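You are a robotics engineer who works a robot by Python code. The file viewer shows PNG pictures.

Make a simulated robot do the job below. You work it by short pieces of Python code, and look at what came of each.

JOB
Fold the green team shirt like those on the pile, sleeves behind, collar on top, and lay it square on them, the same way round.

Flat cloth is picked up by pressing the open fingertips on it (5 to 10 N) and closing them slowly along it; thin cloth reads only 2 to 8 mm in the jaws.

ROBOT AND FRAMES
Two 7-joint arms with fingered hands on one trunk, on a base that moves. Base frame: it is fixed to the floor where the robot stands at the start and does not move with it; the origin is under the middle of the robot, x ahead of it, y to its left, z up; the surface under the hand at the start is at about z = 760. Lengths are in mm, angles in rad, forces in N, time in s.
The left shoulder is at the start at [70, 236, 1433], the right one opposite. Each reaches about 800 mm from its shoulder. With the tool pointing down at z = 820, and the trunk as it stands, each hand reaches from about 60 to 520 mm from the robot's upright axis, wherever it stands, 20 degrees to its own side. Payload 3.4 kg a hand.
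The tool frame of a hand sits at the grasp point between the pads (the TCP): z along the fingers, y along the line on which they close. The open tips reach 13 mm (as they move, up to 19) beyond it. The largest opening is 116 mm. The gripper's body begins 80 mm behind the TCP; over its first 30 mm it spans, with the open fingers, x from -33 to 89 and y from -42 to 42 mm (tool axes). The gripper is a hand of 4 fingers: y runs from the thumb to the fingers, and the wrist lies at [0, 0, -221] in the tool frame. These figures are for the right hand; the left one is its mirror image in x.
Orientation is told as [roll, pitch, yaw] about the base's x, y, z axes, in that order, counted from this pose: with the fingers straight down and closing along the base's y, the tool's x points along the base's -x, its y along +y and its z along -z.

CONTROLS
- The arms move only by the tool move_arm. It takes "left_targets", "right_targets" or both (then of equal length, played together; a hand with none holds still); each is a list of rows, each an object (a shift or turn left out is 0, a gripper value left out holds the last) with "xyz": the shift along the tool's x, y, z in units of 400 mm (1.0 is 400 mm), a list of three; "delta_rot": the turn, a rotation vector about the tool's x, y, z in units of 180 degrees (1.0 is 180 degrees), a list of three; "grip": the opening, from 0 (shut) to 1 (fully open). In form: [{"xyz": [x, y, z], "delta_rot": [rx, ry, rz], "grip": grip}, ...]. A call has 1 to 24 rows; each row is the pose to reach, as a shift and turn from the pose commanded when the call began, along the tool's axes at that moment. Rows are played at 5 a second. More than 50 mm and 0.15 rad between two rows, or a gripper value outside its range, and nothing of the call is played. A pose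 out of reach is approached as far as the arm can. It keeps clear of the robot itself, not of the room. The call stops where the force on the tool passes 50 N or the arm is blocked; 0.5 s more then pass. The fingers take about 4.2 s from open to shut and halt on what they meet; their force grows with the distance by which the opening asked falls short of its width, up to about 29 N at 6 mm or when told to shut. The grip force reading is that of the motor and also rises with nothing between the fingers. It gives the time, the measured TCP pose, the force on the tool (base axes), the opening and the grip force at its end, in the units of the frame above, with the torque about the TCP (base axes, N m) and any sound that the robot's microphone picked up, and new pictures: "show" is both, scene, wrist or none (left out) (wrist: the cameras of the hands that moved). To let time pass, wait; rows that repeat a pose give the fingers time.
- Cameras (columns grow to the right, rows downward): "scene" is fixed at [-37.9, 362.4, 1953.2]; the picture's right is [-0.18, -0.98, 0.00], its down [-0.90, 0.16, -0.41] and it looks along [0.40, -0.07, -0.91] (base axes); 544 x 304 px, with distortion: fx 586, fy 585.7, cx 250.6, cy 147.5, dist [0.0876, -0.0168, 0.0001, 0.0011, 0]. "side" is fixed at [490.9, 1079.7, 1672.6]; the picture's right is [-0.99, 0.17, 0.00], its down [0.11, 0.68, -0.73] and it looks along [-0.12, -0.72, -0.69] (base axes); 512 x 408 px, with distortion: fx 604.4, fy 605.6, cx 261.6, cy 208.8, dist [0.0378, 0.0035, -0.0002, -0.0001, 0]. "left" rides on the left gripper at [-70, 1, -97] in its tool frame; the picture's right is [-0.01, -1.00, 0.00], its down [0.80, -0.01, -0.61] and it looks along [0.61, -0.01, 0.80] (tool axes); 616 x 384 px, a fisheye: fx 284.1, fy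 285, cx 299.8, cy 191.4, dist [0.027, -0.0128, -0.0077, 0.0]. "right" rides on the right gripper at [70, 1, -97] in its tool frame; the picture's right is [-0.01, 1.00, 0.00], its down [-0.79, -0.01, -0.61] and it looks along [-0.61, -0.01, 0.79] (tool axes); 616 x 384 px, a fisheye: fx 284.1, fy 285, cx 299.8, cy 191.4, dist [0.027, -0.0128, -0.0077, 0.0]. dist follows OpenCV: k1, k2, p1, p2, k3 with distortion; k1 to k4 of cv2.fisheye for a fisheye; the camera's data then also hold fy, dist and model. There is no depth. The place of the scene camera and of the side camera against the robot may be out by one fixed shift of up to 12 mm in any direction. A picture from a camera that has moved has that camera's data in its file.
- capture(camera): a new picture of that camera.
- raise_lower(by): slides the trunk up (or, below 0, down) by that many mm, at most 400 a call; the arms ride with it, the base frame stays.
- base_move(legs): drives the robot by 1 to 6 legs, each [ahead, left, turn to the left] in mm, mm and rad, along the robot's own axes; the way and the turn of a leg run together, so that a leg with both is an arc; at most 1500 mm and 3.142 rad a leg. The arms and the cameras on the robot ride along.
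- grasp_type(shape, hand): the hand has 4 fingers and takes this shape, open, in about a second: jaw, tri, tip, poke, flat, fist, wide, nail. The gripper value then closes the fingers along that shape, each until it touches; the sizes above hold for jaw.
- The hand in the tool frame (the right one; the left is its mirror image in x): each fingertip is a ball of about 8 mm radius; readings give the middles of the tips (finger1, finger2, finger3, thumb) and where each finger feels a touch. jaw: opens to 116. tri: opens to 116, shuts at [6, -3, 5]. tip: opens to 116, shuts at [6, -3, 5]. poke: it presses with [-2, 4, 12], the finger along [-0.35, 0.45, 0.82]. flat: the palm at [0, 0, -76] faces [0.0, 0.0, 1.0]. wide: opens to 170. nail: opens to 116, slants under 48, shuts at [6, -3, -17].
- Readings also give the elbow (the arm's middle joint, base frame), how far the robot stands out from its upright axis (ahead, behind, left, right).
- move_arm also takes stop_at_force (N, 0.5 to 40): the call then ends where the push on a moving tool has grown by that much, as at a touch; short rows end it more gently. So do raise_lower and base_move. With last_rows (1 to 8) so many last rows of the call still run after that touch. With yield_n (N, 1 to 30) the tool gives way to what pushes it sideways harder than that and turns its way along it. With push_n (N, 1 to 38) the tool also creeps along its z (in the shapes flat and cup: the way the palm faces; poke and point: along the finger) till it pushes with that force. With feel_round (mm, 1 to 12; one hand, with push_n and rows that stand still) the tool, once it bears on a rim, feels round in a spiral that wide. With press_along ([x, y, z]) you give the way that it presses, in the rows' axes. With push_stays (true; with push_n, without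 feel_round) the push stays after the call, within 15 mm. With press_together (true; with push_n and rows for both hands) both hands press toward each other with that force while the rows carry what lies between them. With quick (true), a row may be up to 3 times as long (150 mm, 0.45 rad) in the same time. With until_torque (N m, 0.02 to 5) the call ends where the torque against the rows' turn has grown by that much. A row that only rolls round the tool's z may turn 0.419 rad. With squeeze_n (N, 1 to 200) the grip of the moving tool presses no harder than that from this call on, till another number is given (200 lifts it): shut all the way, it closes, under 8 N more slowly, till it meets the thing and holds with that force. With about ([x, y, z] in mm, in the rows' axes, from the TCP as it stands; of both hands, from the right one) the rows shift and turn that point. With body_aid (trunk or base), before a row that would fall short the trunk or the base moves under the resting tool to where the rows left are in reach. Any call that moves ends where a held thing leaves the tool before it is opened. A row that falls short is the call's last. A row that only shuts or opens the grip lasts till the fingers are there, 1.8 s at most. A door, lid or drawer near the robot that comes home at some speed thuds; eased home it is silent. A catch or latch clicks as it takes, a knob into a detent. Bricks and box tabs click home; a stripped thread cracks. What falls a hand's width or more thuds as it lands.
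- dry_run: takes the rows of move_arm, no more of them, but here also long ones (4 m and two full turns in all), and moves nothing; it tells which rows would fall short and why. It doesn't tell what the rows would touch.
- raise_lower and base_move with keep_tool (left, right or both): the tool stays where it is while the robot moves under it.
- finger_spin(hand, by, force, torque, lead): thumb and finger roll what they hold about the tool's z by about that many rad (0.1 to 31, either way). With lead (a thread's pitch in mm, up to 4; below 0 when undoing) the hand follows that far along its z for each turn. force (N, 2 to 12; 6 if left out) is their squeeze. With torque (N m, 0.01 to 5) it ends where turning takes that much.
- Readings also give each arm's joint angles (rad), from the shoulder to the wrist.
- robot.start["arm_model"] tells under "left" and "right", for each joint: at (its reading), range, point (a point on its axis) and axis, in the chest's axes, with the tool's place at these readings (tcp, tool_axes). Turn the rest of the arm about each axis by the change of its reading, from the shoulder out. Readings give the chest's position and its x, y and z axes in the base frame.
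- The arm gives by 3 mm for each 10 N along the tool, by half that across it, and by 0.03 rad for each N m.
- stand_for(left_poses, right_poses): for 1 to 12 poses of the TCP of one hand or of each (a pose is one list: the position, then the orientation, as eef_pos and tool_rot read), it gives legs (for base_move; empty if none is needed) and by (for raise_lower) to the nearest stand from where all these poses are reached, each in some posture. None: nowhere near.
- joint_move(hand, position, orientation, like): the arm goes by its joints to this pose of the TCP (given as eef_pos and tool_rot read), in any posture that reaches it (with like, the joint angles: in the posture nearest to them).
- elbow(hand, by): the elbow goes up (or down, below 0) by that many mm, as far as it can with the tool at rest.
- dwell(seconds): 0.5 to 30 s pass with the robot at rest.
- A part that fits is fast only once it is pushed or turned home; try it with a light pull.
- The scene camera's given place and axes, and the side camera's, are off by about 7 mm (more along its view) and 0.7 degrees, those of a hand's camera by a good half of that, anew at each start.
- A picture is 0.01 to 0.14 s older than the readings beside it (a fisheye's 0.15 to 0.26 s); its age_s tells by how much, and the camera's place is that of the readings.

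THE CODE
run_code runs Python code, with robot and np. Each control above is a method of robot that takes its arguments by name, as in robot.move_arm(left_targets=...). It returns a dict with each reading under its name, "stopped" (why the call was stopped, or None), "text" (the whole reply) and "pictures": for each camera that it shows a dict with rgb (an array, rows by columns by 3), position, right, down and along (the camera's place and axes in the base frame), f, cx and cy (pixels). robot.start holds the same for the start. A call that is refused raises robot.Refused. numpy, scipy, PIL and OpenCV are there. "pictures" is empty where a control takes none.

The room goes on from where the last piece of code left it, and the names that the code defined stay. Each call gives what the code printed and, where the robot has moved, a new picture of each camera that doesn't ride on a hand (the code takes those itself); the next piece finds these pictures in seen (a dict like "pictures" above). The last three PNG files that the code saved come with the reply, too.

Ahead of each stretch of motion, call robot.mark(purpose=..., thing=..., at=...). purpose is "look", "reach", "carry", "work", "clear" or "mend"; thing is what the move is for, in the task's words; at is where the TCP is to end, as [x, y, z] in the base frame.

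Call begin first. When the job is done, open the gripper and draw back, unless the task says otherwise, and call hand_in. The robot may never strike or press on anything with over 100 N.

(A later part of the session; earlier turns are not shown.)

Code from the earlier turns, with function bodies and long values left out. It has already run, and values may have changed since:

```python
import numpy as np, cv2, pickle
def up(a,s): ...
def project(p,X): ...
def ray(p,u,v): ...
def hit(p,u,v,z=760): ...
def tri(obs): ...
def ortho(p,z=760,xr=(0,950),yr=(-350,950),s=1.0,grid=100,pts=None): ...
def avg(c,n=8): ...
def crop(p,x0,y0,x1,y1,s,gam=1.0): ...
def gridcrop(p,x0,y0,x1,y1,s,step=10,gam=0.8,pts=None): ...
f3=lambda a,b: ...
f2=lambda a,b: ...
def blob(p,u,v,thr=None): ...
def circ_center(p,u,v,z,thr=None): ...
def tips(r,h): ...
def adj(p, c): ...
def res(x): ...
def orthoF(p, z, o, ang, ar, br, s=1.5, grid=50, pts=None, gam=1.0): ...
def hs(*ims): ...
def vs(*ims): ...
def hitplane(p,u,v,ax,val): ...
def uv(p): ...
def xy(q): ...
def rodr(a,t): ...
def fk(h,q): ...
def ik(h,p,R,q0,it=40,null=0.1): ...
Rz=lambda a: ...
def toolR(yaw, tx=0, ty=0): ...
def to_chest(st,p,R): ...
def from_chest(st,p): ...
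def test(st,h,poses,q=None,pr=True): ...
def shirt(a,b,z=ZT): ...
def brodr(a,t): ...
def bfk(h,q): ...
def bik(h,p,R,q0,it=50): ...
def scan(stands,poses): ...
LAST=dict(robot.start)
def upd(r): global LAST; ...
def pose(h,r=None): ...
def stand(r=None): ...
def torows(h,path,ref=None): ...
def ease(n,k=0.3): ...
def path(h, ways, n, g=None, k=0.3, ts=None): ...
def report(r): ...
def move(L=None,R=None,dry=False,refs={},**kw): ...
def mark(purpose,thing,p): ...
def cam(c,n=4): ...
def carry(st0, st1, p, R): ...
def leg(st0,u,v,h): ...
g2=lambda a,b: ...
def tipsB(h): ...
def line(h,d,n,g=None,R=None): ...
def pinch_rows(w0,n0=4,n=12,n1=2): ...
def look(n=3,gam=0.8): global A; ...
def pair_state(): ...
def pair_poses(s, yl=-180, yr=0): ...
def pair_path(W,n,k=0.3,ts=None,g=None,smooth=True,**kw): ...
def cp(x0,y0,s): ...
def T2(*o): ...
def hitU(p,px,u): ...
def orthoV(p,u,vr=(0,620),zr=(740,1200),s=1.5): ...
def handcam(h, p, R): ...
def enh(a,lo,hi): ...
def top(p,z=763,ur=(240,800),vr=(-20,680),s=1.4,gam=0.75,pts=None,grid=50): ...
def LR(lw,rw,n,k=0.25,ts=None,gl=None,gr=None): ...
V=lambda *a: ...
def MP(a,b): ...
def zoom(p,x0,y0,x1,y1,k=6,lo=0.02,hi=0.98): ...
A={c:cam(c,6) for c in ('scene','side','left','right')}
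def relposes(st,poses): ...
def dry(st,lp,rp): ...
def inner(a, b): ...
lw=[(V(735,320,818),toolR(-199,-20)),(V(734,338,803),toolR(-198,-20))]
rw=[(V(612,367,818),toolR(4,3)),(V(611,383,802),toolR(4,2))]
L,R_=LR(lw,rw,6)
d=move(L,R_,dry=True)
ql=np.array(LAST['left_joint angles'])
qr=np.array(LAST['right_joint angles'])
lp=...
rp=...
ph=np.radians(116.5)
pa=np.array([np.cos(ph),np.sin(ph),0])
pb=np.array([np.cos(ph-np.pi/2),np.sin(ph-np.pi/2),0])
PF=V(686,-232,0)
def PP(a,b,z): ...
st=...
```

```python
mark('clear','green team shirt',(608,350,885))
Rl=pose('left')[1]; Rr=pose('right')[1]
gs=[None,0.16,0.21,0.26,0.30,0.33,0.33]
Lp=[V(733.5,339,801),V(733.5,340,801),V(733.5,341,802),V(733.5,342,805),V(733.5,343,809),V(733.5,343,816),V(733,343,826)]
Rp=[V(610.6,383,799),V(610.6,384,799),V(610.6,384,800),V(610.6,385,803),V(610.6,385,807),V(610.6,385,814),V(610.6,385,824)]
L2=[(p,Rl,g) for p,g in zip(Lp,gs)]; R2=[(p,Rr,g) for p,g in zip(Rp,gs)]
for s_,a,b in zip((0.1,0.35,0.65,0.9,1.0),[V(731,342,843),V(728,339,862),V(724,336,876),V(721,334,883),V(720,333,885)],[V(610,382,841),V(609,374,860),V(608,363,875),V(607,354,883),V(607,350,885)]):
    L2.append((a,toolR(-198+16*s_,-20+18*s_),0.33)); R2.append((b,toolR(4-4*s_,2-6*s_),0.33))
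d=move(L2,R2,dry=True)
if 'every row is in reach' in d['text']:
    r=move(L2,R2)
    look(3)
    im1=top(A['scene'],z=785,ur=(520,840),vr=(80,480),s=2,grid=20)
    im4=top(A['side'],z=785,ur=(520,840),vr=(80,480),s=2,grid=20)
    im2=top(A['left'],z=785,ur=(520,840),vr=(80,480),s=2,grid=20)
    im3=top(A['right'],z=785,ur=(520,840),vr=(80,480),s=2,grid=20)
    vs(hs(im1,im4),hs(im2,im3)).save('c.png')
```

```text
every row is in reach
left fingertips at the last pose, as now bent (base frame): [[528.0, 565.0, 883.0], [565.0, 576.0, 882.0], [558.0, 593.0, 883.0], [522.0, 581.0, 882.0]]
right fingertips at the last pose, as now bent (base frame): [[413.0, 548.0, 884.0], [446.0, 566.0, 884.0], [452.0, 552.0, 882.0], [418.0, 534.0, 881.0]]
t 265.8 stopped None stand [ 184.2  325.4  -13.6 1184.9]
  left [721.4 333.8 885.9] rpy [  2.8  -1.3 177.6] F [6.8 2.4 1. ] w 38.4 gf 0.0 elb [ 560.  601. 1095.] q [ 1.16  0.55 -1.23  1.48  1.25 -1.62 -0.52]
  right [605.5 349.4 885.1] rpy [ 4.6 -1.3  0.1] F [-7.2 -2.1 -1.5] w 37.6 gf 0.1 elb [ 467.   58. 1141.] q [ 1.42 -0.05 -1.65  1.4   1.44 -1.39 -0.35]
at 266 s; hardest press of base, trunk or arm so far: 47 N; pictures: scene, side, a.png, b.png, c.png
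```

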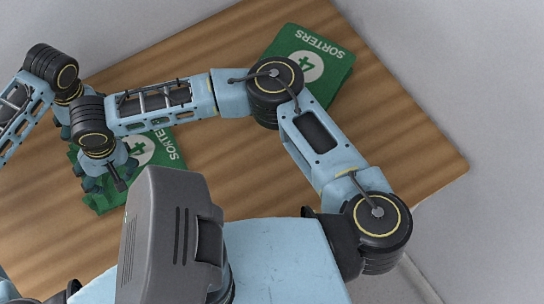

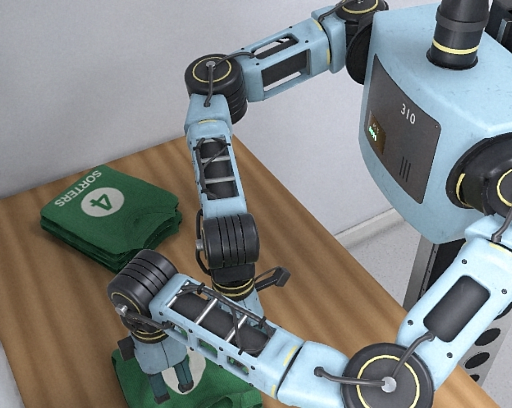

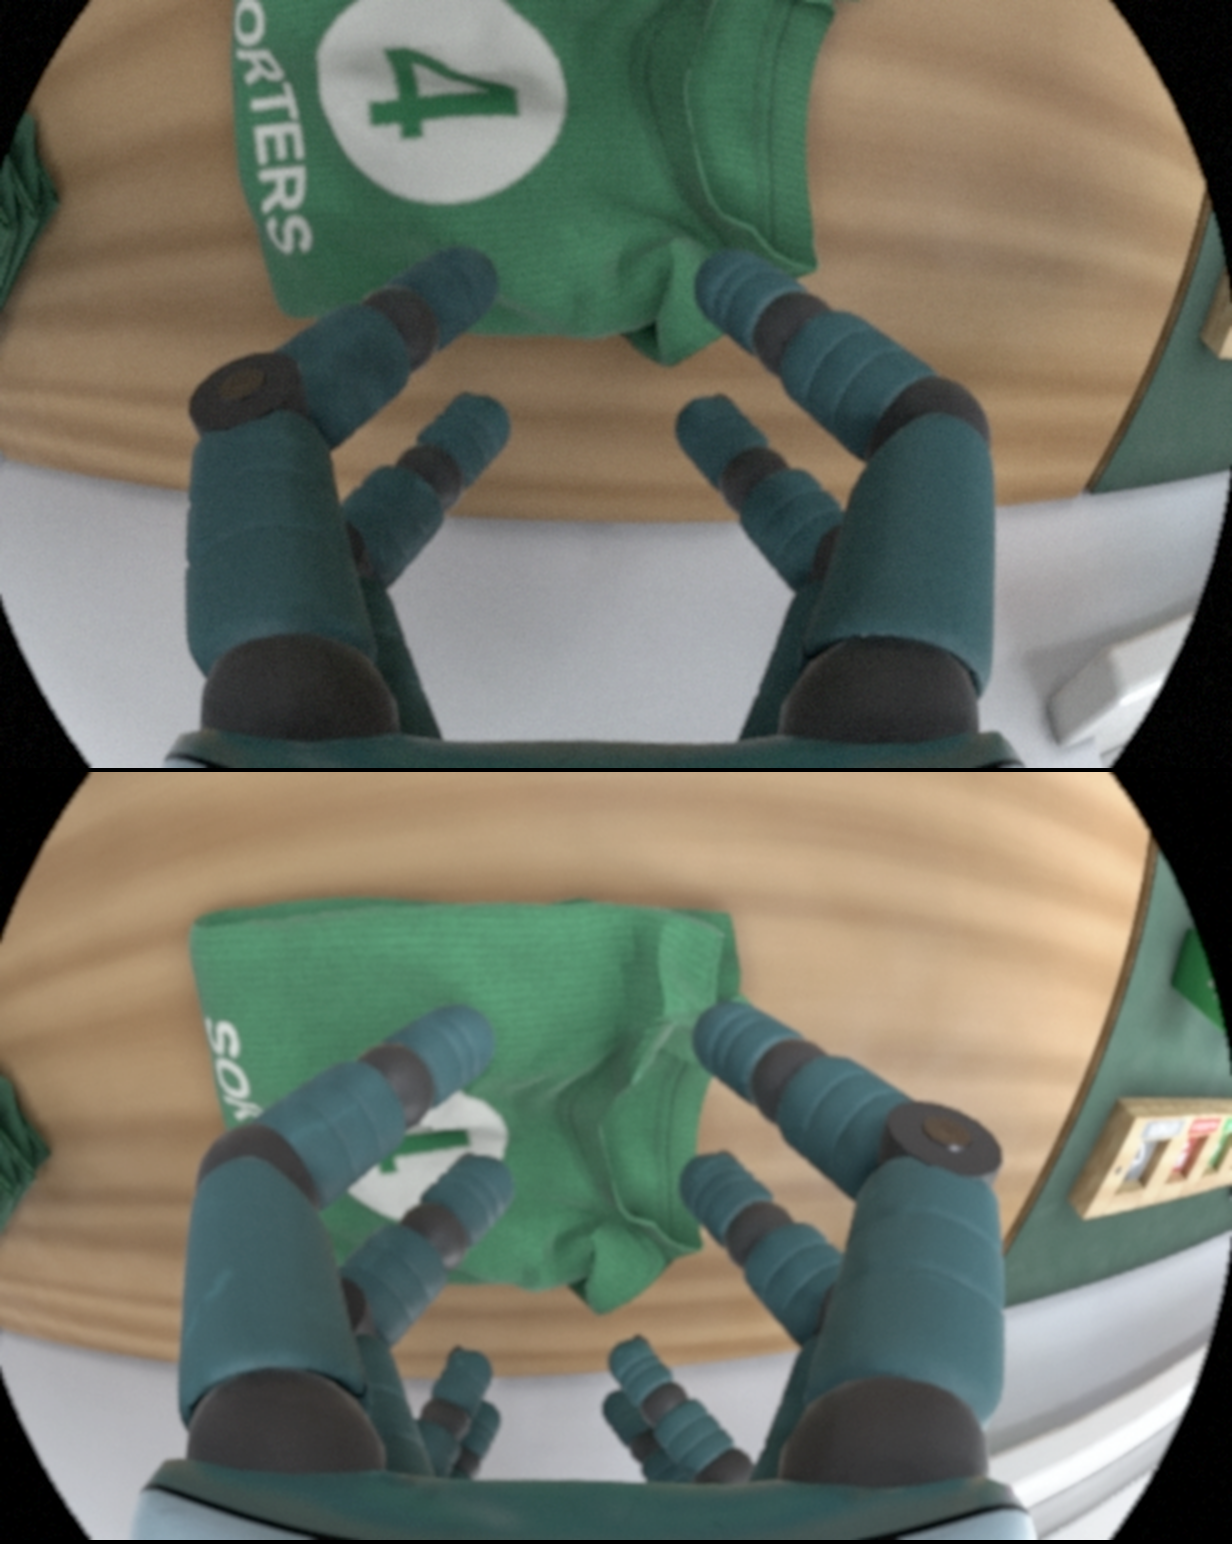

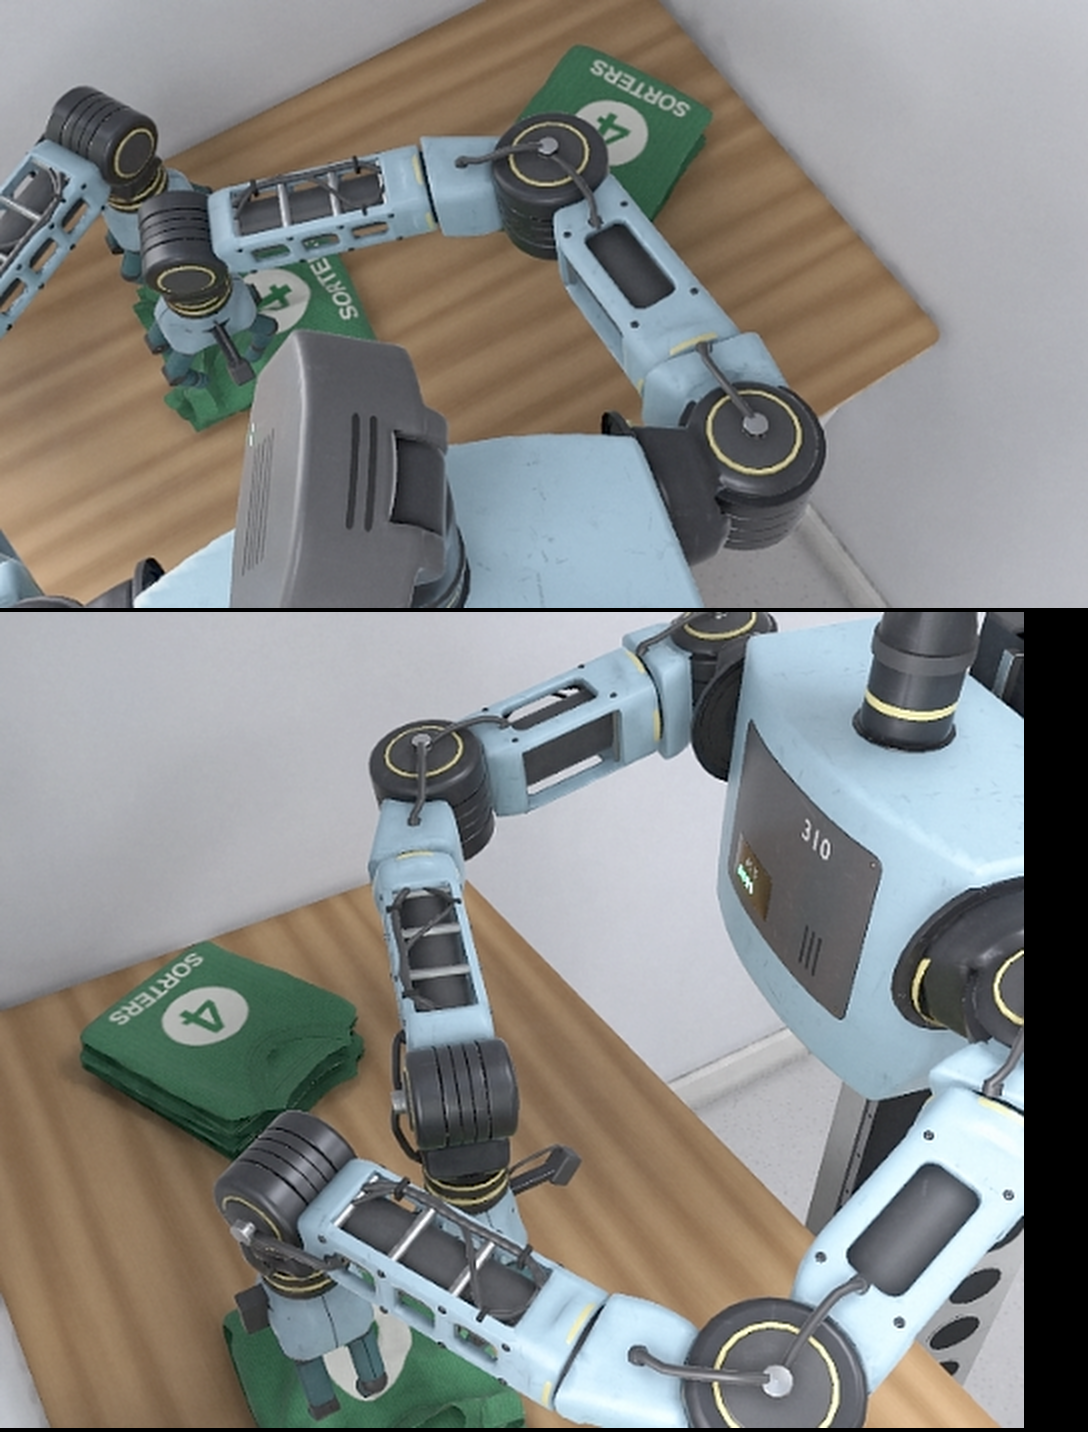

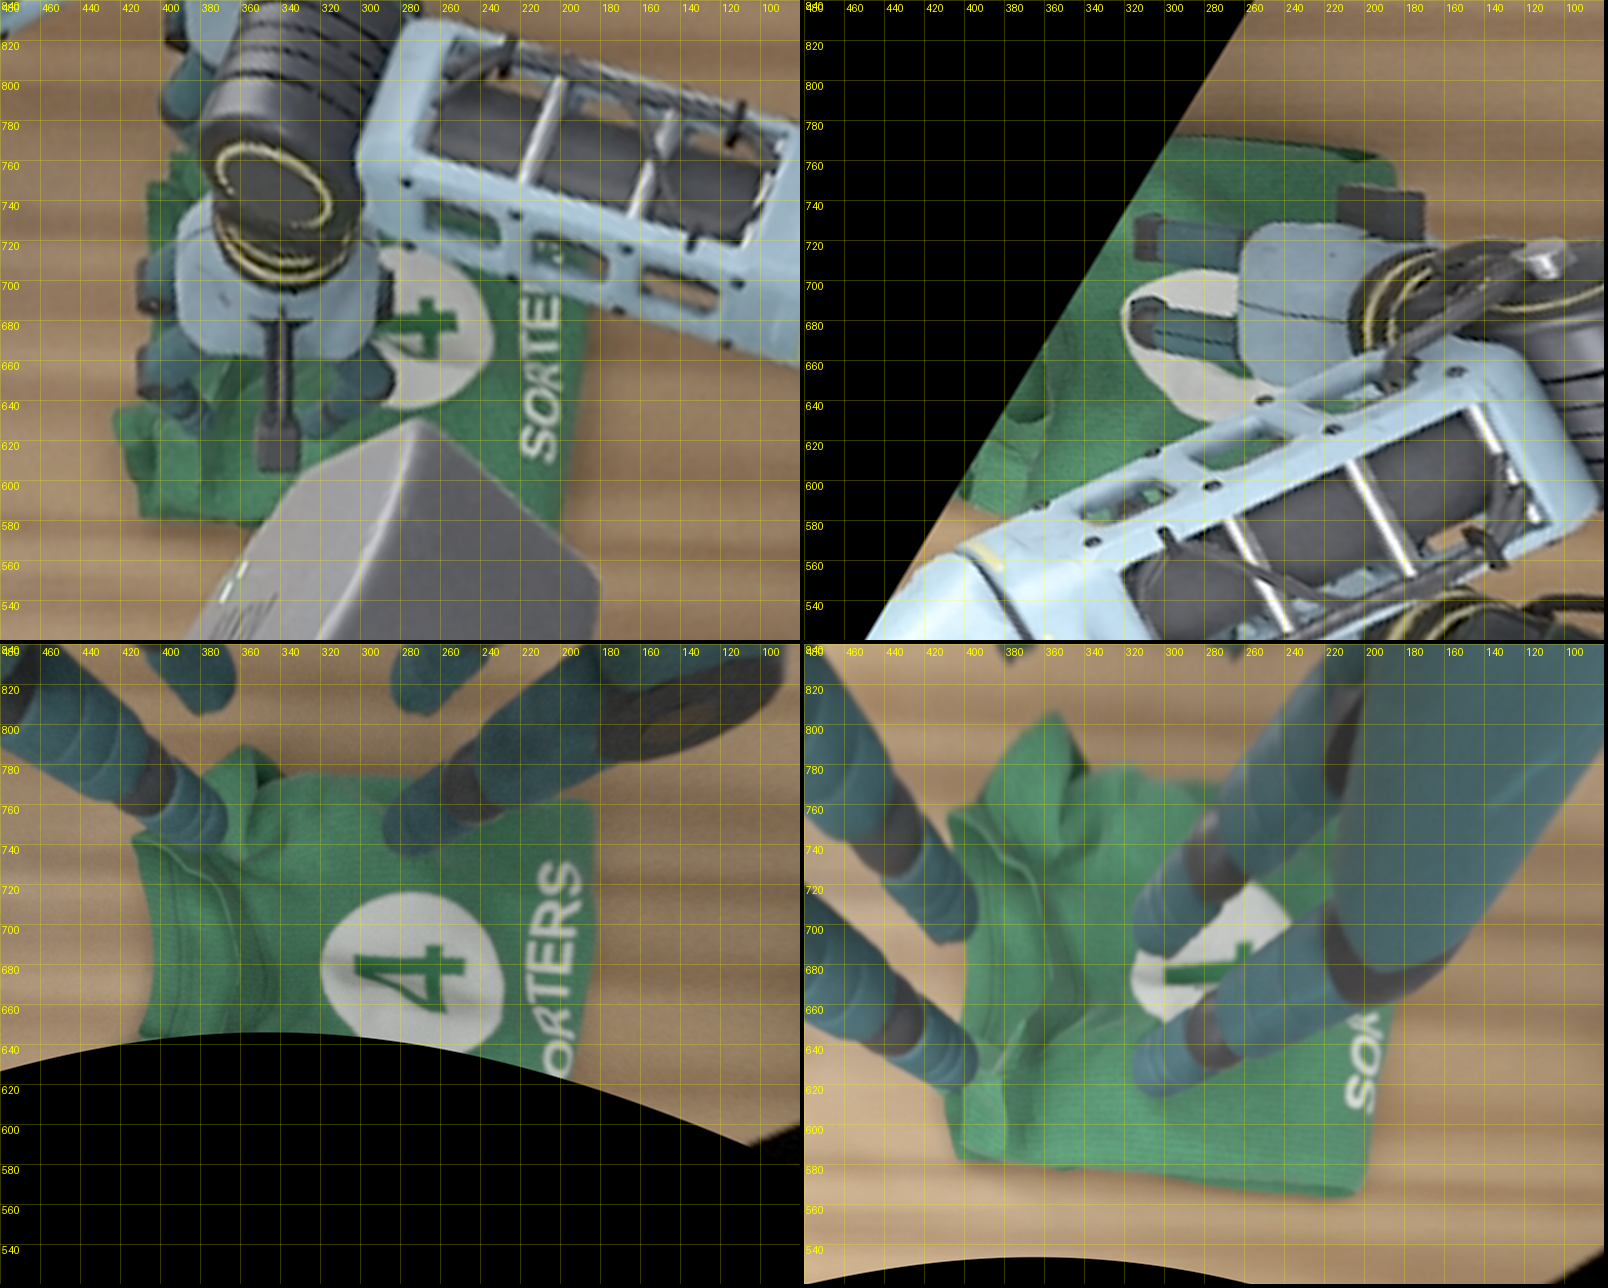

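```python
S2=(192,232,-20,stand()[3])
mark('reach','green team shirt',(602,216,850))
lt=relposes(S2,[(V(732,201,850),toolR(-182,12))])[0]; rt=relposes(S2,[(V(600,216,850),toolR(-6,-12))])[0]
print(lt[0],rt[0])
L,R_=LR([lt[:2]],[rt[:2]],5,gl=38,gr=38)
print([round(np.linalg.norm(a[0]-b[0])) for a,b in zip(L,R_)])
d=move(L,R_,dry=True)
```

```text
[724.285 354.987 850.   ] [591.435 355.128 850.   ]
[119, 123, 127, 131, 133]
every row is in reach
left fingertips at the last pose, as now bent (base frame): [[533.0, 569.0, 838.0], [567.0, 586.0, 839.0], [543.0, 633.0, 850.0], [510.0, 616.0, 850.0]]
right fingertips at the last pose, as now bent (base frame): [[388.0, 569.0, 851.0], [423.0, 584.0, 850.0], [443.0, 535.0, 840.0], [408.0, 520.0, 840.0]]
at 266 s; hardest press of base, trunk or arm so far: 47 N; pictures: scene, side
```

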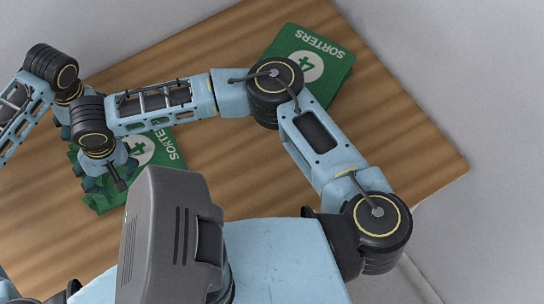

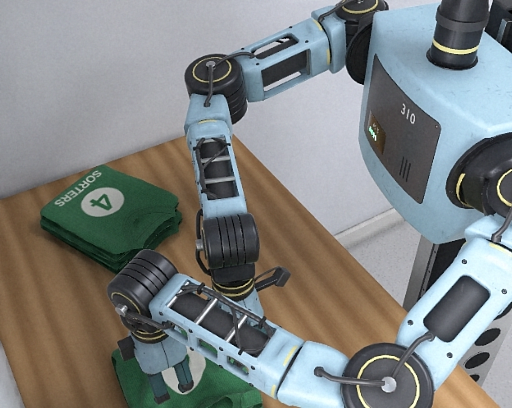

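```python
r=move(L,R_)
if not r['stopped'] and np.linalg.norm(LAST['left_wrist_force'])<3:
    lg=leg(stand(),192,232,-20); print(lg)
    r=robot.base_move(legs=[lg]); upd(r); report(r)
    look(3)
    i1=top(A['left'],z=778,ur=(640,820),vr=(130,310),s=4,grid=20)
    i2=top(A['right'],z=778,ur=(520,700),vr=(130,310),s=4,grid=20)
    hs(i1,i2).save('c.png')
```

```text
t 267.5 stopped None stand [ 184.2  325.4  -13.6 1185.8]
  left [724.1 354.5 849. ] rpy [ -12.6    1.5 -175.1] F [0.  0.6 0.6] w 38.4 gf 0.0 elb [ 564.  567. 1090.] q [ 1.17  0.42 -1.36  1.34  1.1  -1.72 -0.36]
  right [592.1 354.6 850.2] rpy [11.5  1.2  0.4] F [-0.6 -0.3  0.5] w 37.6 gf 0.1 elb [ 460.   41. 1116.] q [ 1.32  0.02 -1.67  1.43  1.43 -1.26 -0.39]
[34.45466054762983, -87.20258889078636, -0.11209341496011341]
t 269.3 stopped None stand [ 193.5  233.5  -20.1 1185.8]
  left [732.  201.8 849.4] rpy [-12.5   1.5 178.5] F [0.6 1.  0.2] w 38.4 gf 0.2 elb [ 597.  431. 1090.] q [ 1.17  0.43 -1.36  1.34  1.1  -1.72 -0.36]
  right [601.3 217.  850.4] rpy [11.5  1.2 -6. ] F [-0.4  0.4  0.3] w 37.6 gf 0.2 elb [ 434.  -81. 1116.] q [ 1.32  0.02 -1.67  1.43  1.43 -1.26 -0.39]
at 269 s; hardest press of base, trunk or arm so far: 47 N; pictures: scene, side, a.png, b.png, c.png
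```

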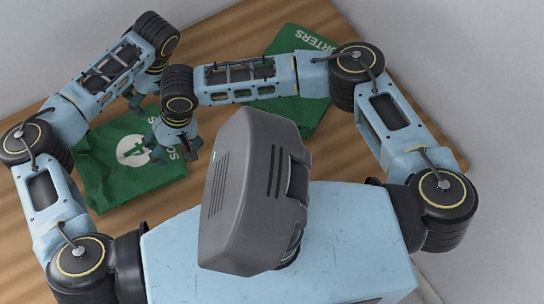

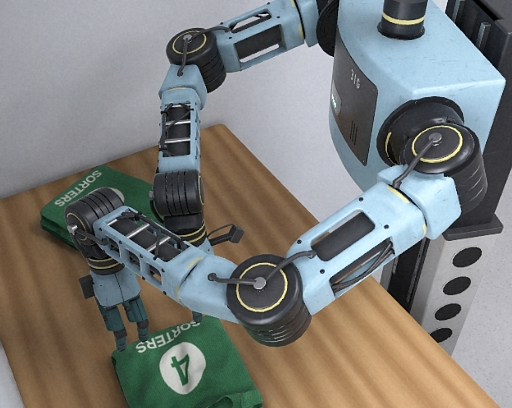

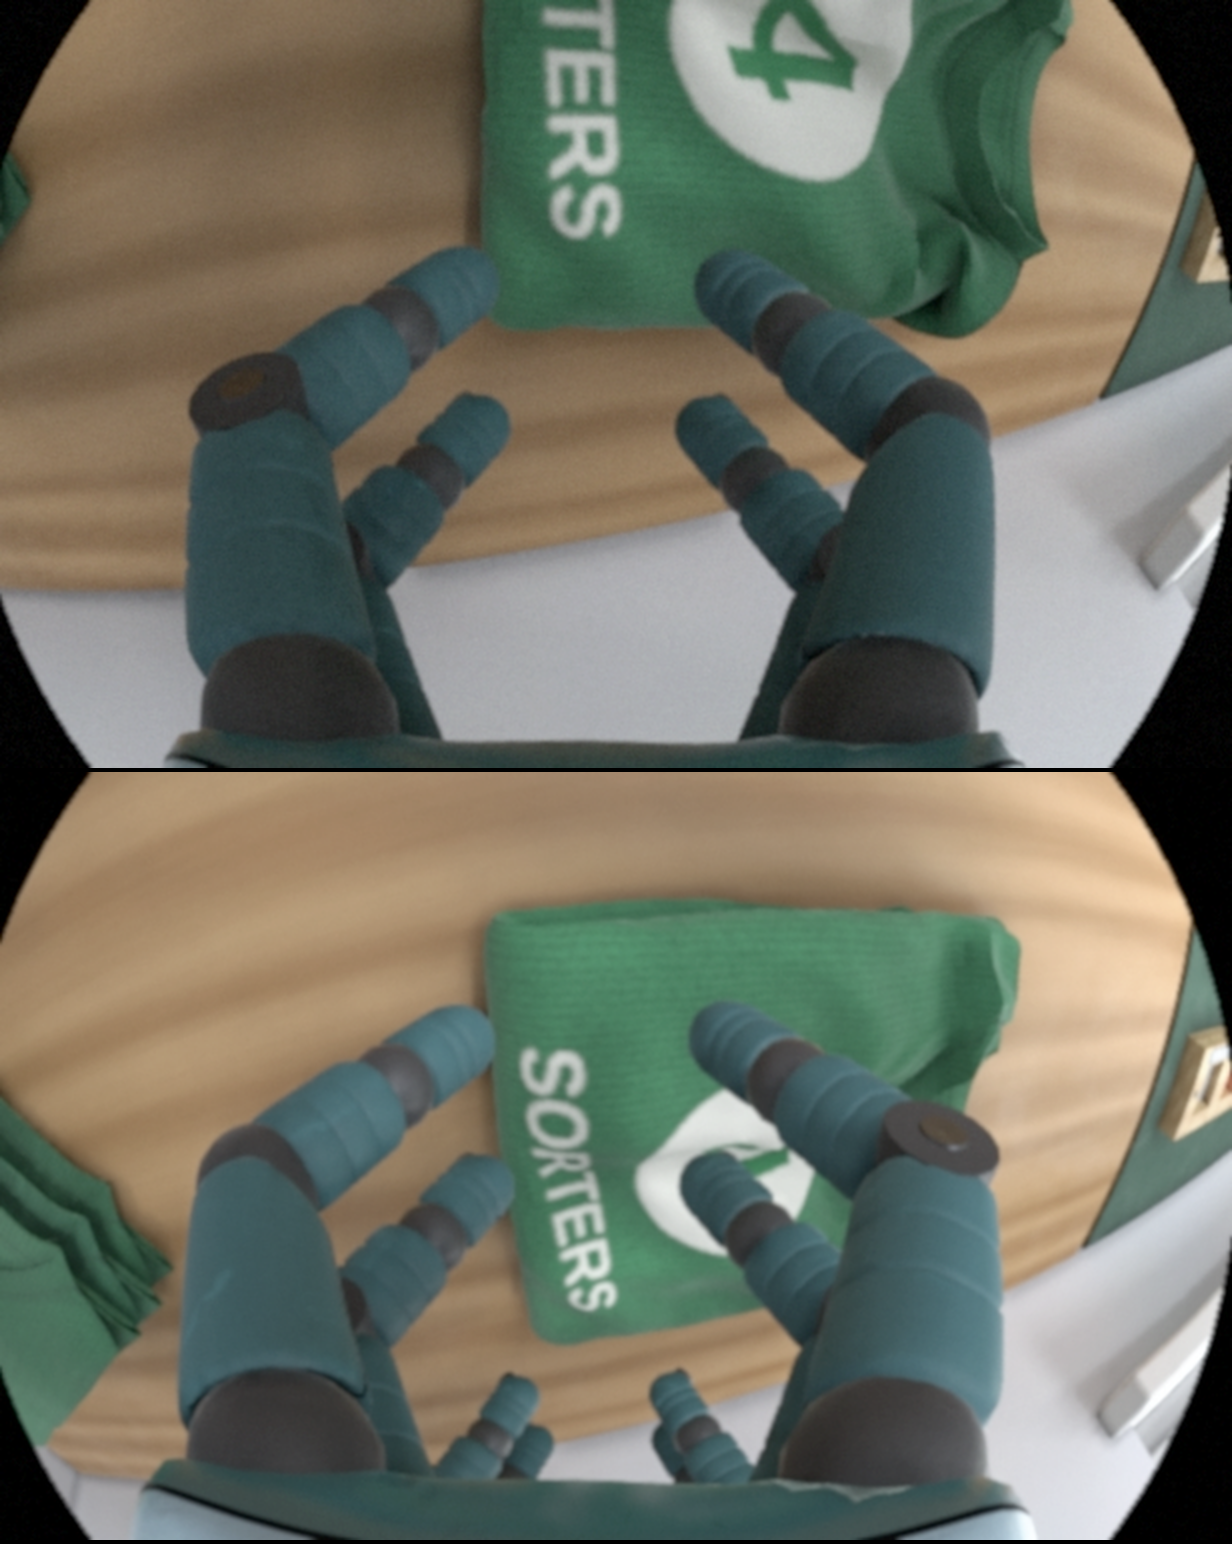

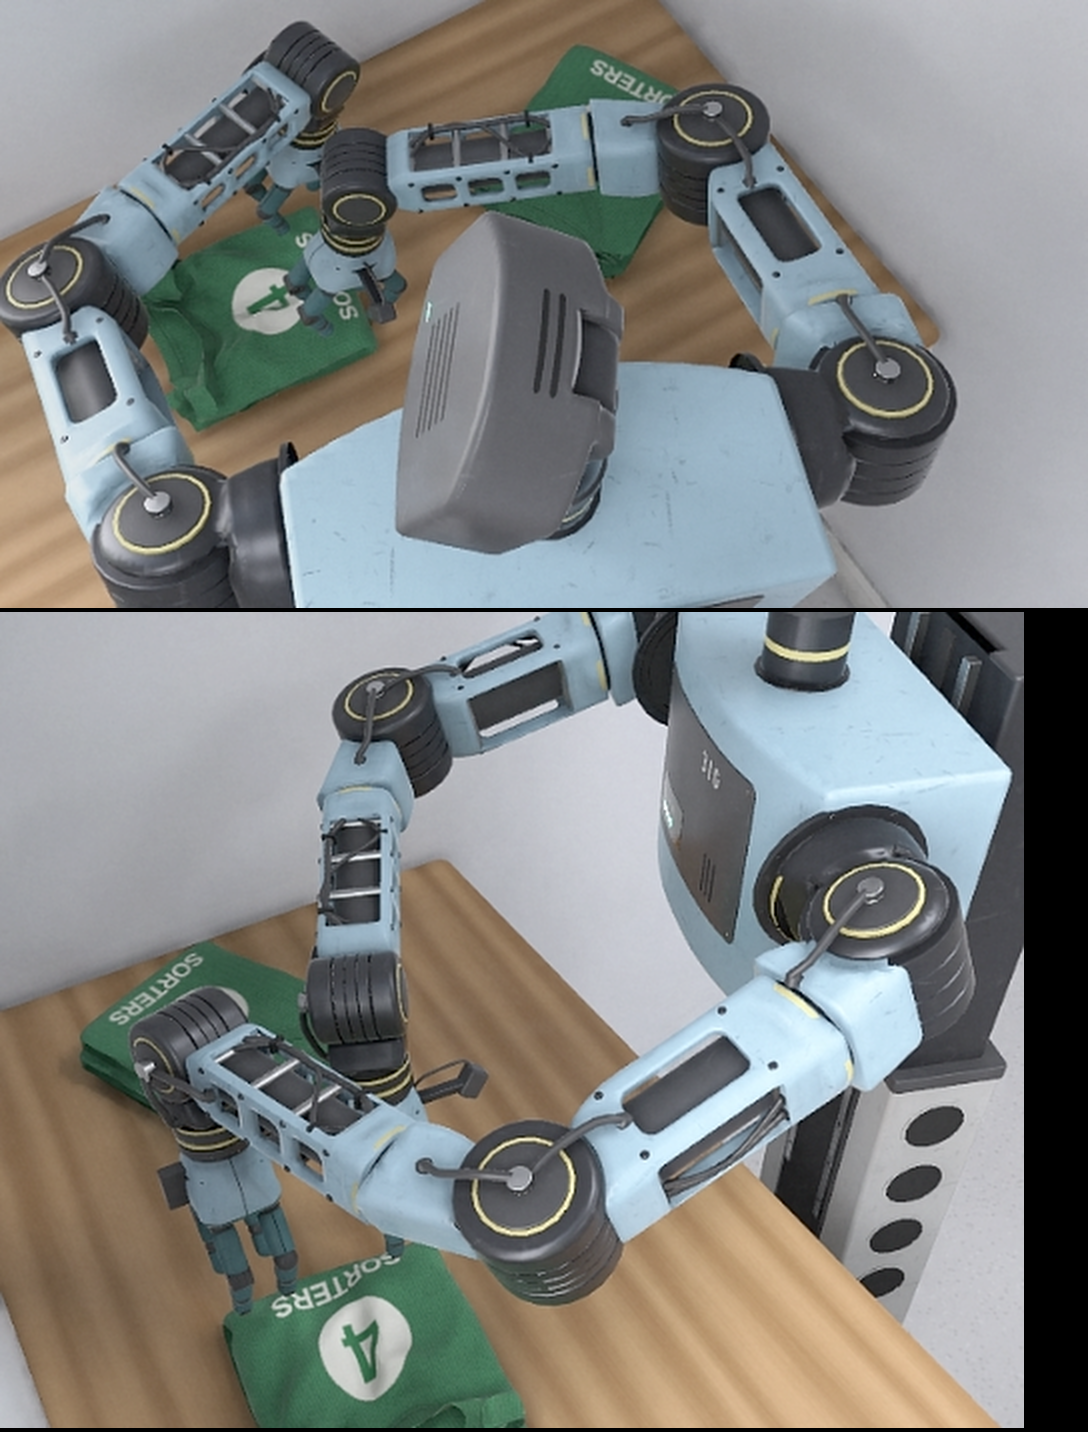

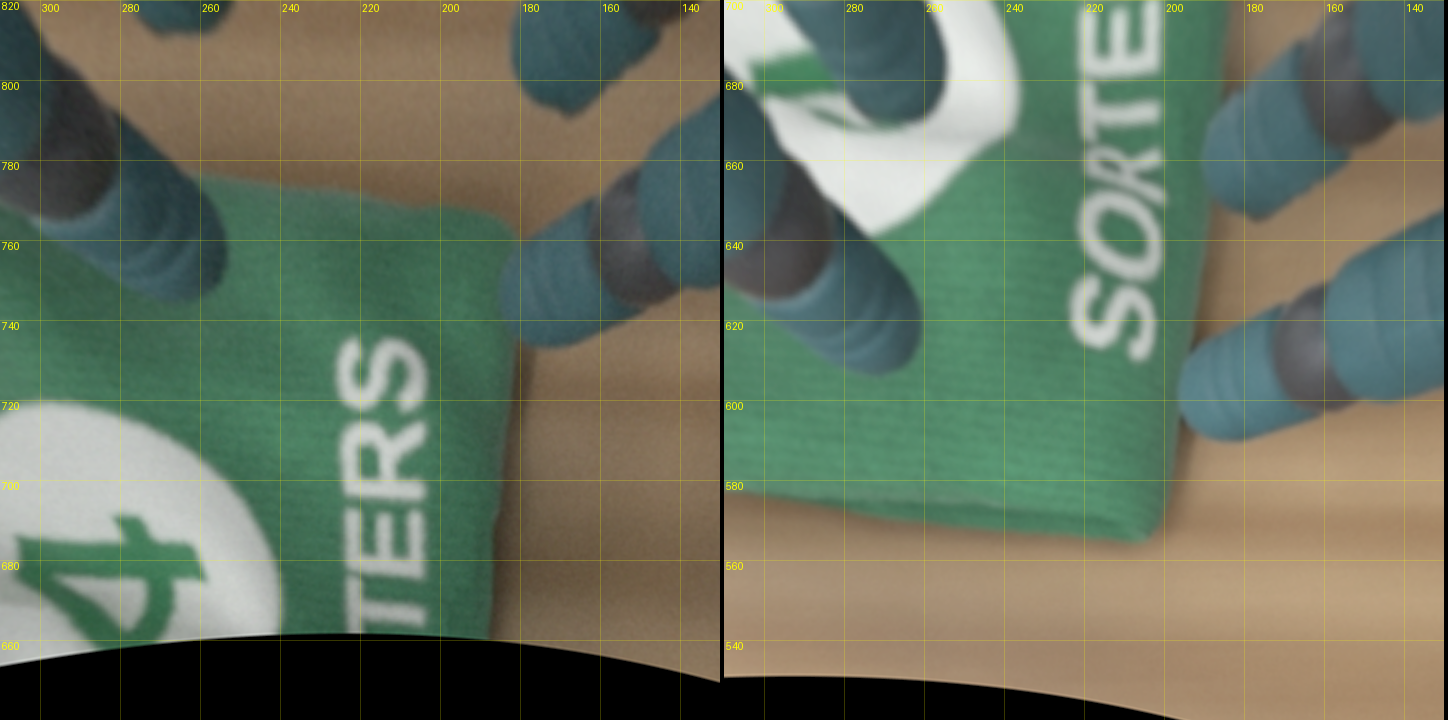

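```python
mark('reach','green team shirt',(601,212,779))
lw=[(V(732,199,810),toolR(-184,12)),(V(732,201,782),toolR(-184,12))]
rw=[(V(601,210,810),toolR(-8,-12)),(V(601,212,781.5),toolR(-8,-12))]
L,R_=LR(lw,rw,6,gl=44,gr=38)
d=move(L,R_,dry=True)
if 'every row is in reach' in d['text']:
    r=move(L,R_)
    if not r['stopped']:
        rl=pinch_rows(44,n0=5,n=10,n1=1); rr=pinch_rows(38,n0=5,n=10,n1=1)
        r=robot.move_arm(left_targets=rl,right_targets=rr,push_n=8); upd(r); report(r)
        print(LAST['left_fingertips'],LAST['right_fingertips'])
        look(2)
```

```text
every row is in reach
left fingertips at the last pose, as now bent (base frame): [[593.0, 431.0, 771.0], [629.0, 442.0, 771.0], [613.0, 492.0, 783.0], [578.0, 481.0, 783.0]]
right fingertips at the last pose, as now bent (base frame): [[453.0, 443.0, 782.0], [490.0, 453.0, 782.0], [503.0, 401.0, 771.0], [466.0, 392.0, 771.0]]
t 270.9 stopped None stand [ 193.5  233.5  -20.1 1185.8]
  left [732.  200.5 782.3] rpy [-12.4   0.  176.1] F [0.8 1.  0.9] w 43.7 gf 0.0 elb [ 586.  417. 1065.] q [ 1.08  0.36 -1.4   1.18  1.05 -1.58 -0.46]
  right [601.  211.2 781.8] rpy [12.1  0.1 -7.9] F [-0.2 -0.   1.4] w 37.6 gf 0.0 elb [ 425.  -76. 1082.] q [ 1.2   0.01 -1.74  1.34  1.32 -1.13 -0.4 ]
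t 276.9 stopped None stand [ 193.5  233.5  -20.1 1185.8]
  left [732.3 203.  776.4] rpy [-12.4   0.1 176.1] F [0.3 3.  8.4] w 14.4 gf 28.9 elb [ 584.  415. 1063.] q [ 1.07  0.36 -1.4   1.16  1.04 -1.57 -0.47]
  right [601.1 213.5 776.2] rpy [12.3 -0.1 -7.9] F [-0.3  0.3  7.9] w 14.4 gf 29.1 elb [ 424.  -72. 1078.] q [ 1.18  0.   -1.74  1.32  1.32 -1.12 -0.42]
[[-18.9, 7.6, 1.2], [19.3, 8.5, 2.6], [19.2, -11.4, 2.3], [-18.3, -11.3, 2.6]] [[19.1, 8.9, 2.2], [-19.4, 11.7, 1.6], [-18.6, -7.7, 2.3], [19.5, -10.4, 2.6]]
at 278 s; hardest press of base, trunk or arm so far: 47 N; pictures: scene, side, a.png, b.png
```

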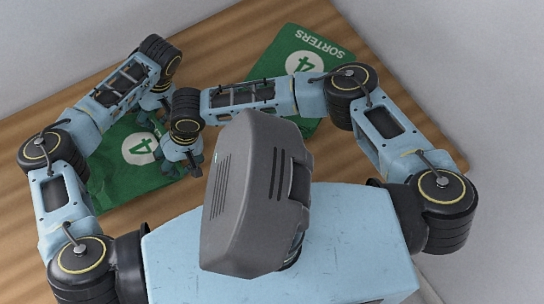

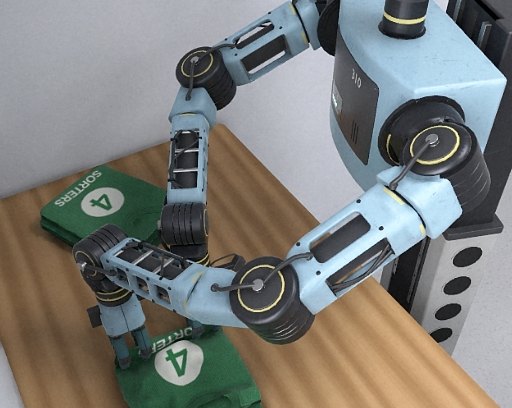

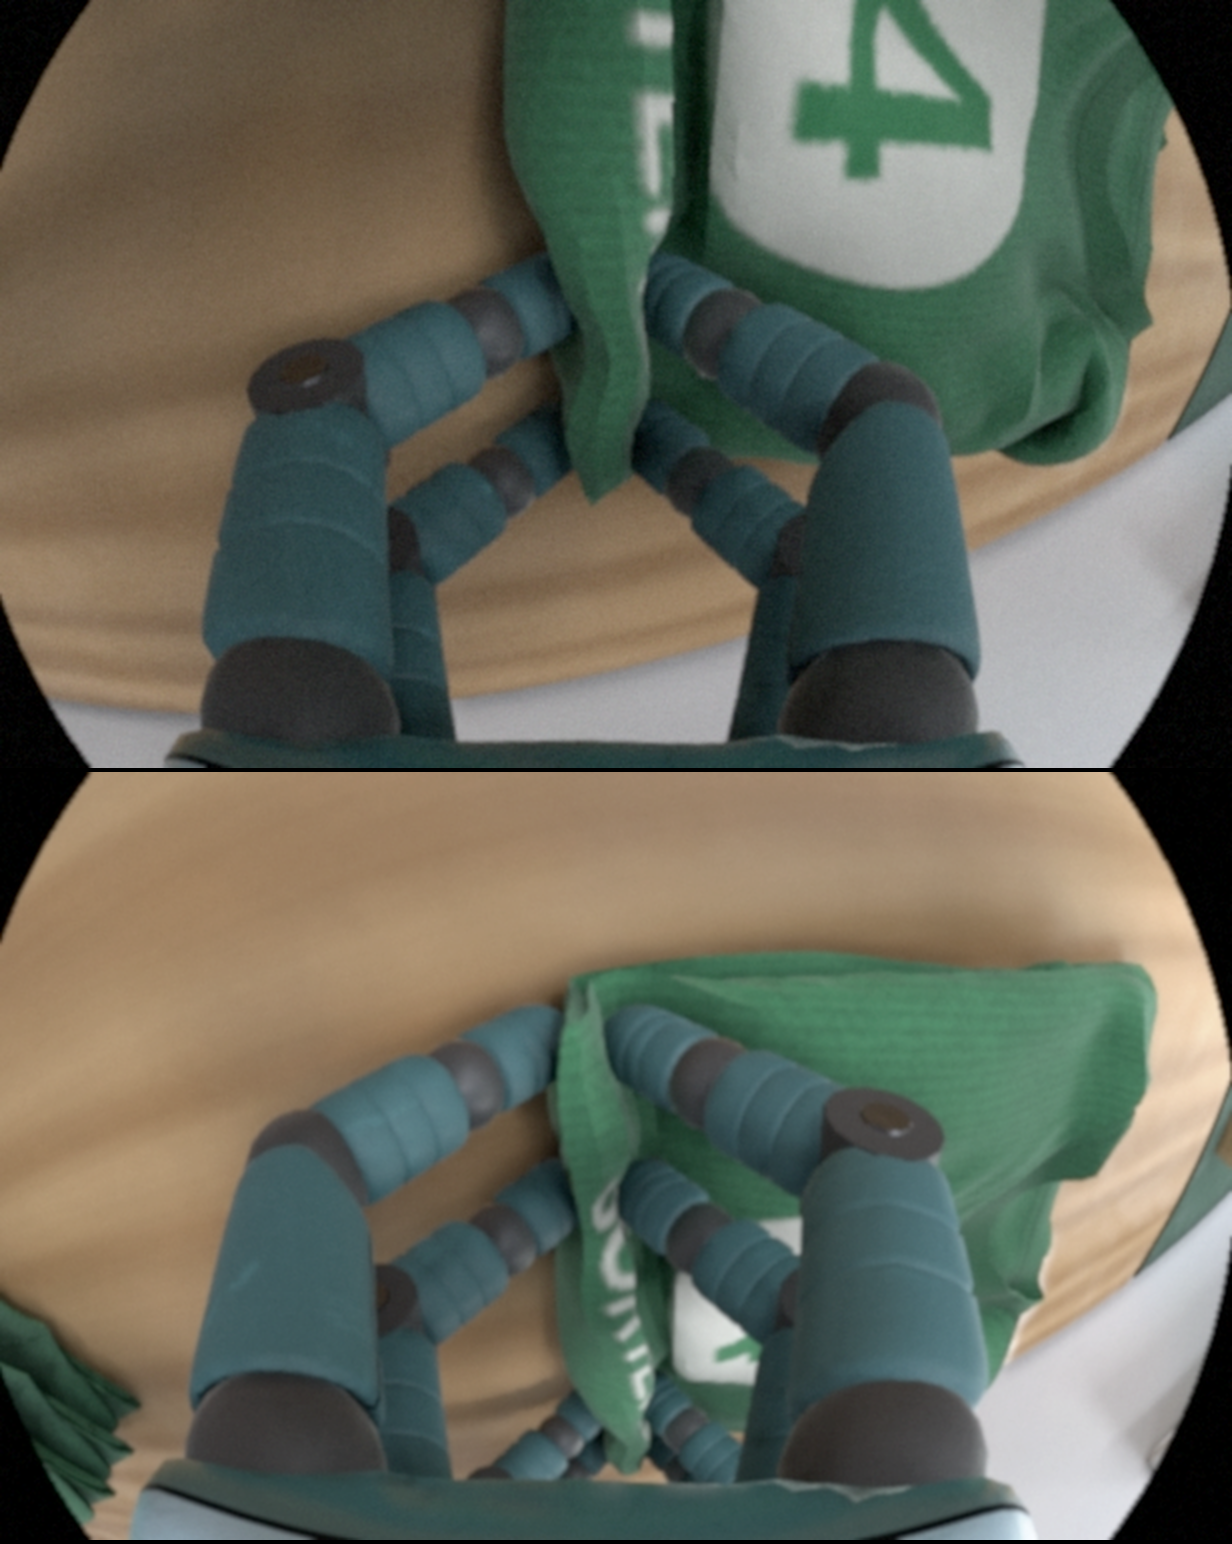

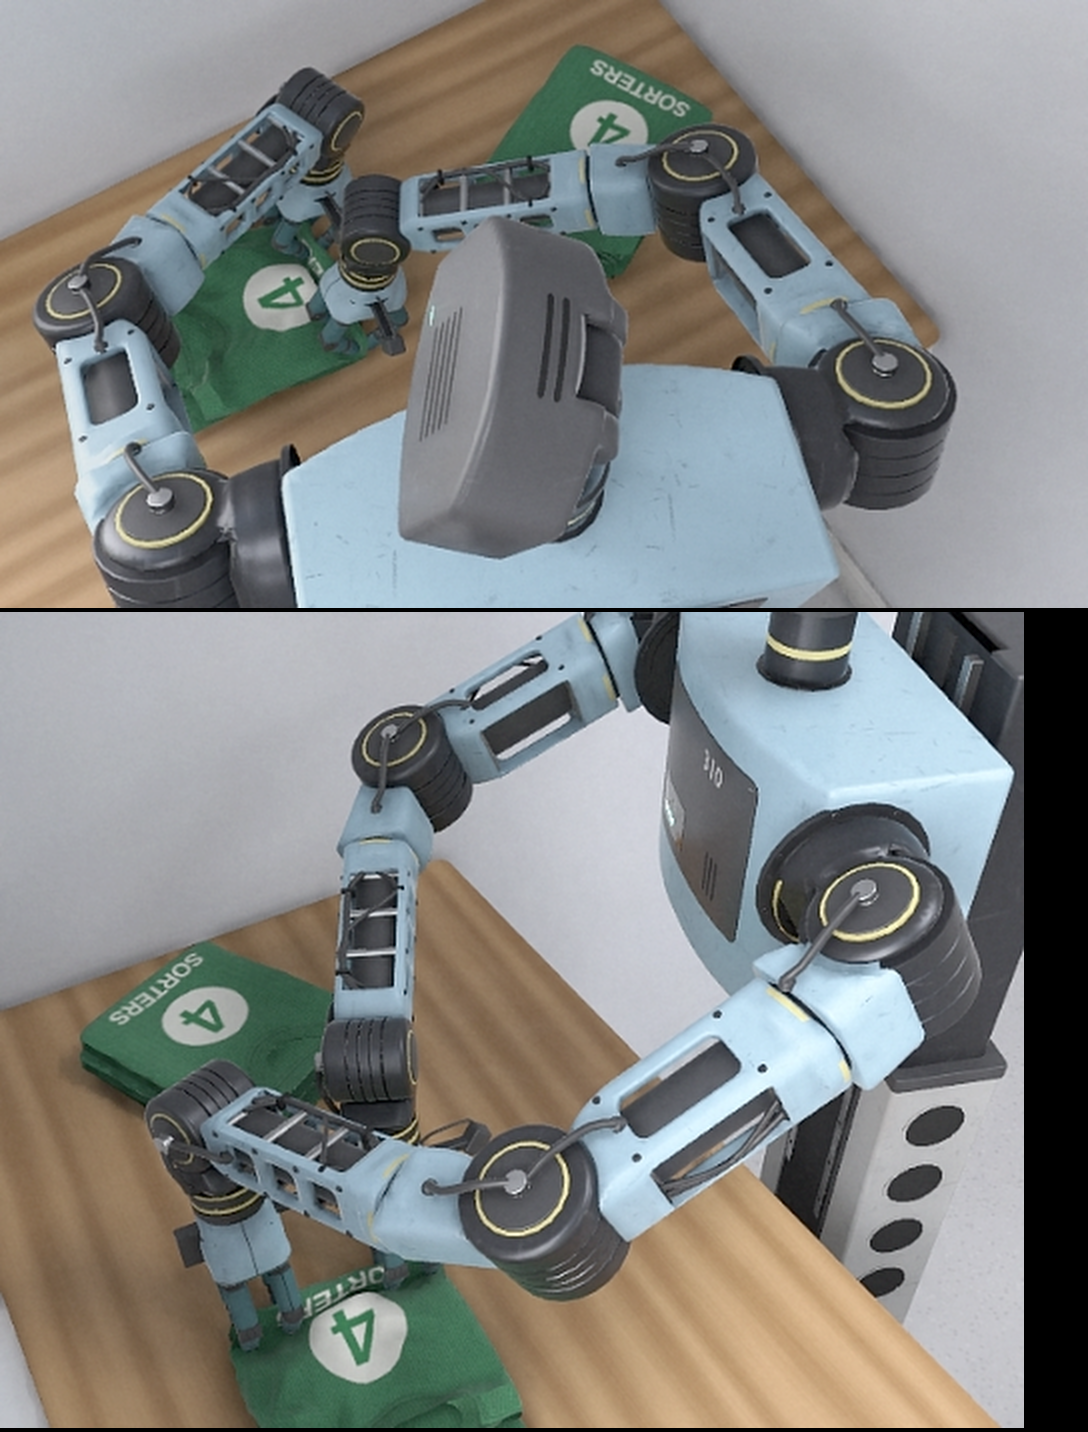

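```python
ql=np.array(LAST['left_joint angles']); qr=np.array(LAST['right_joint angles'])
def pairW(mid,ang,tilt,span=131.5,dl=0,dr=0):
    e=np.array([np.cos(np.radians(ang)),np.sin(np.radians(ang)),0]); m=np.array(mid,float)
    return (m+e*span/2,toolR(ang-180+dl,-tilt)),(m-e*span/2,toolR(ang+dr,tilt))
Ws=[pairW((660,196,870),-4,-6,dl=0,dr=-3),pairW((640,160,985),3,0,dr=-2),pairW((603,92,1060),16,6,dr=-2),pairW(PP(280,0,1075),26.5,10,dr=-2)]
L,R_=LR([w[0] for w in Ws],[w[1] for w in Ws],22)
print([round(np.linalg.norm(a[0]-b[0]),1) for a,b in zip(L,R_)])
test(stand(),'right',[(p,R) for p,R,g in R_[::3]],q=qr); test(stand(),'left',[(p,R) for p,R,g in L[::7]],q=ql)
d=move(L,R_,dry=True)
```

```text
[np.float64(131.6), np.float64(131.6), np.float64(131.6), np.float64(131.6), np.float64(131.6), np.float64(131.5), np.float64(131.5), np.float64(131.4), np.float64(131.4), np.float64(131.5), np.float64(131.5), np.float64(131.4), np.float64(131.2), np.float64(131.2), np.float64(131.4), np.float64(131.6), np.float64(131.7), np.float64(131.7), np.float64(131.7), np.float64(131.6), np.float64(131.6), np.float64(131.5)]
  right [601. 213. 781.] err 0 0.00 q [ 1.1   0.02 -1.64  1.34  1.21 -1.21 -0.42] margin 0.42 j2 elbow [ 420.  -74. 1060.] sw 488
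  right [599. 210. 816.] err 0 0.00 q [ 1.15  0.02 -1.59  1.41  1.22 -1.33 -0.38] margin 0.42 j2 elbow [ 426.  -77. 1074.] sw 477
  right [593. 198. 882.] err 0 0.00 q [ 1.34  0.03 -1.6   1.52  1.37 -1.44 -0.32] margin 0.44 j2 elbow [ 440.  -87. 1122.] sw 458
  right [580. 169. 962.] err 0 0.00 q [ 1.61  0.1  -1.61  1.65  1.61 -1.51 -0.36] margin 0.50 j6 elbow [ 441. -108. 1195.] sw 435
  right [ 560.  123. 1026.] err 0 0.00 q [ 1.83  0.23 -1.63  1.78  1.8  -1.56 -0.5 ] margin 0.45 j6 elbow [ 418. -137. 1256.] sw 408
  right [ 536.   65. 1063.] err 0 0.00 q [ 1.99  0.42 -1.66  1.94  1.88 -1.6  -0.69] margin 0.41 j6 elbow [ 379. -176. 1290.] sw 374
  right [ 513.   13. 1074.] err 0 0.00 q [ 2.06  0.61 -1.69  2.09  1.88 -1.62 -0.85] margin 0.39 j6 elbow [ 337. -213. 1296.] sw 340
  right [ 502.  -11. 1075.] err 0 0.00 q [ 2.08  0.71 -1.71  2.16  1.86 -1.63 -0.94] margin 0.36 j4 elbow [ 316. -229. 1293.] sw 324
  left [732. 203. 781.] err 0 0.00 q [ 1.13  0.39 -1.49  1.21  1.13 -1.53 -0.43] margin 0.48 j6 elbow [ 596.  420. 1076.] sw 508
  left [721. 184. 909.] err 0 0.00 q [ 1.41  0.54 -1.53  1.51  1.42 -1.59 -0.28] margin 0.42 j6 elbow [ 616.  455. 1148.] sw 461
  left [ 671.  117. 1056.] err 0 0.00 q [ 1.75  0.47 -1.52  1.6   1.72 -1.6   0.18] margin 0.40 j6 elbow [ 615.  434. 1234.] sw 444
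  left [ 620.   48. 1075.] err 0 0.00 q [ 1.84  0.28 -1.55  1.59  1.74 -1.51  0.56] margin 0.50 j6 elbow [ 606.  385. 1259.] sw 446
every row is in reach
left fingertips at the last pose, as now bent (base frame): [[549.0, 259.0, 1073.0], [575.0, 286.0, 1072.0], [560.0, 299.0, 1067.0], [537.0, 271.0, 1068.0]]
right fingertips at the last pose, as now bent (base frame): [[450.0, 172.0, 1070.0], [475.0, 201.0, 1069.0], [489.0, 188.0, 1073.0], [465.0, 158.0, 1072.0]]
at 278 s; hardest press of base, trunk or arm so far: 47 N; pictures: scene, side
```

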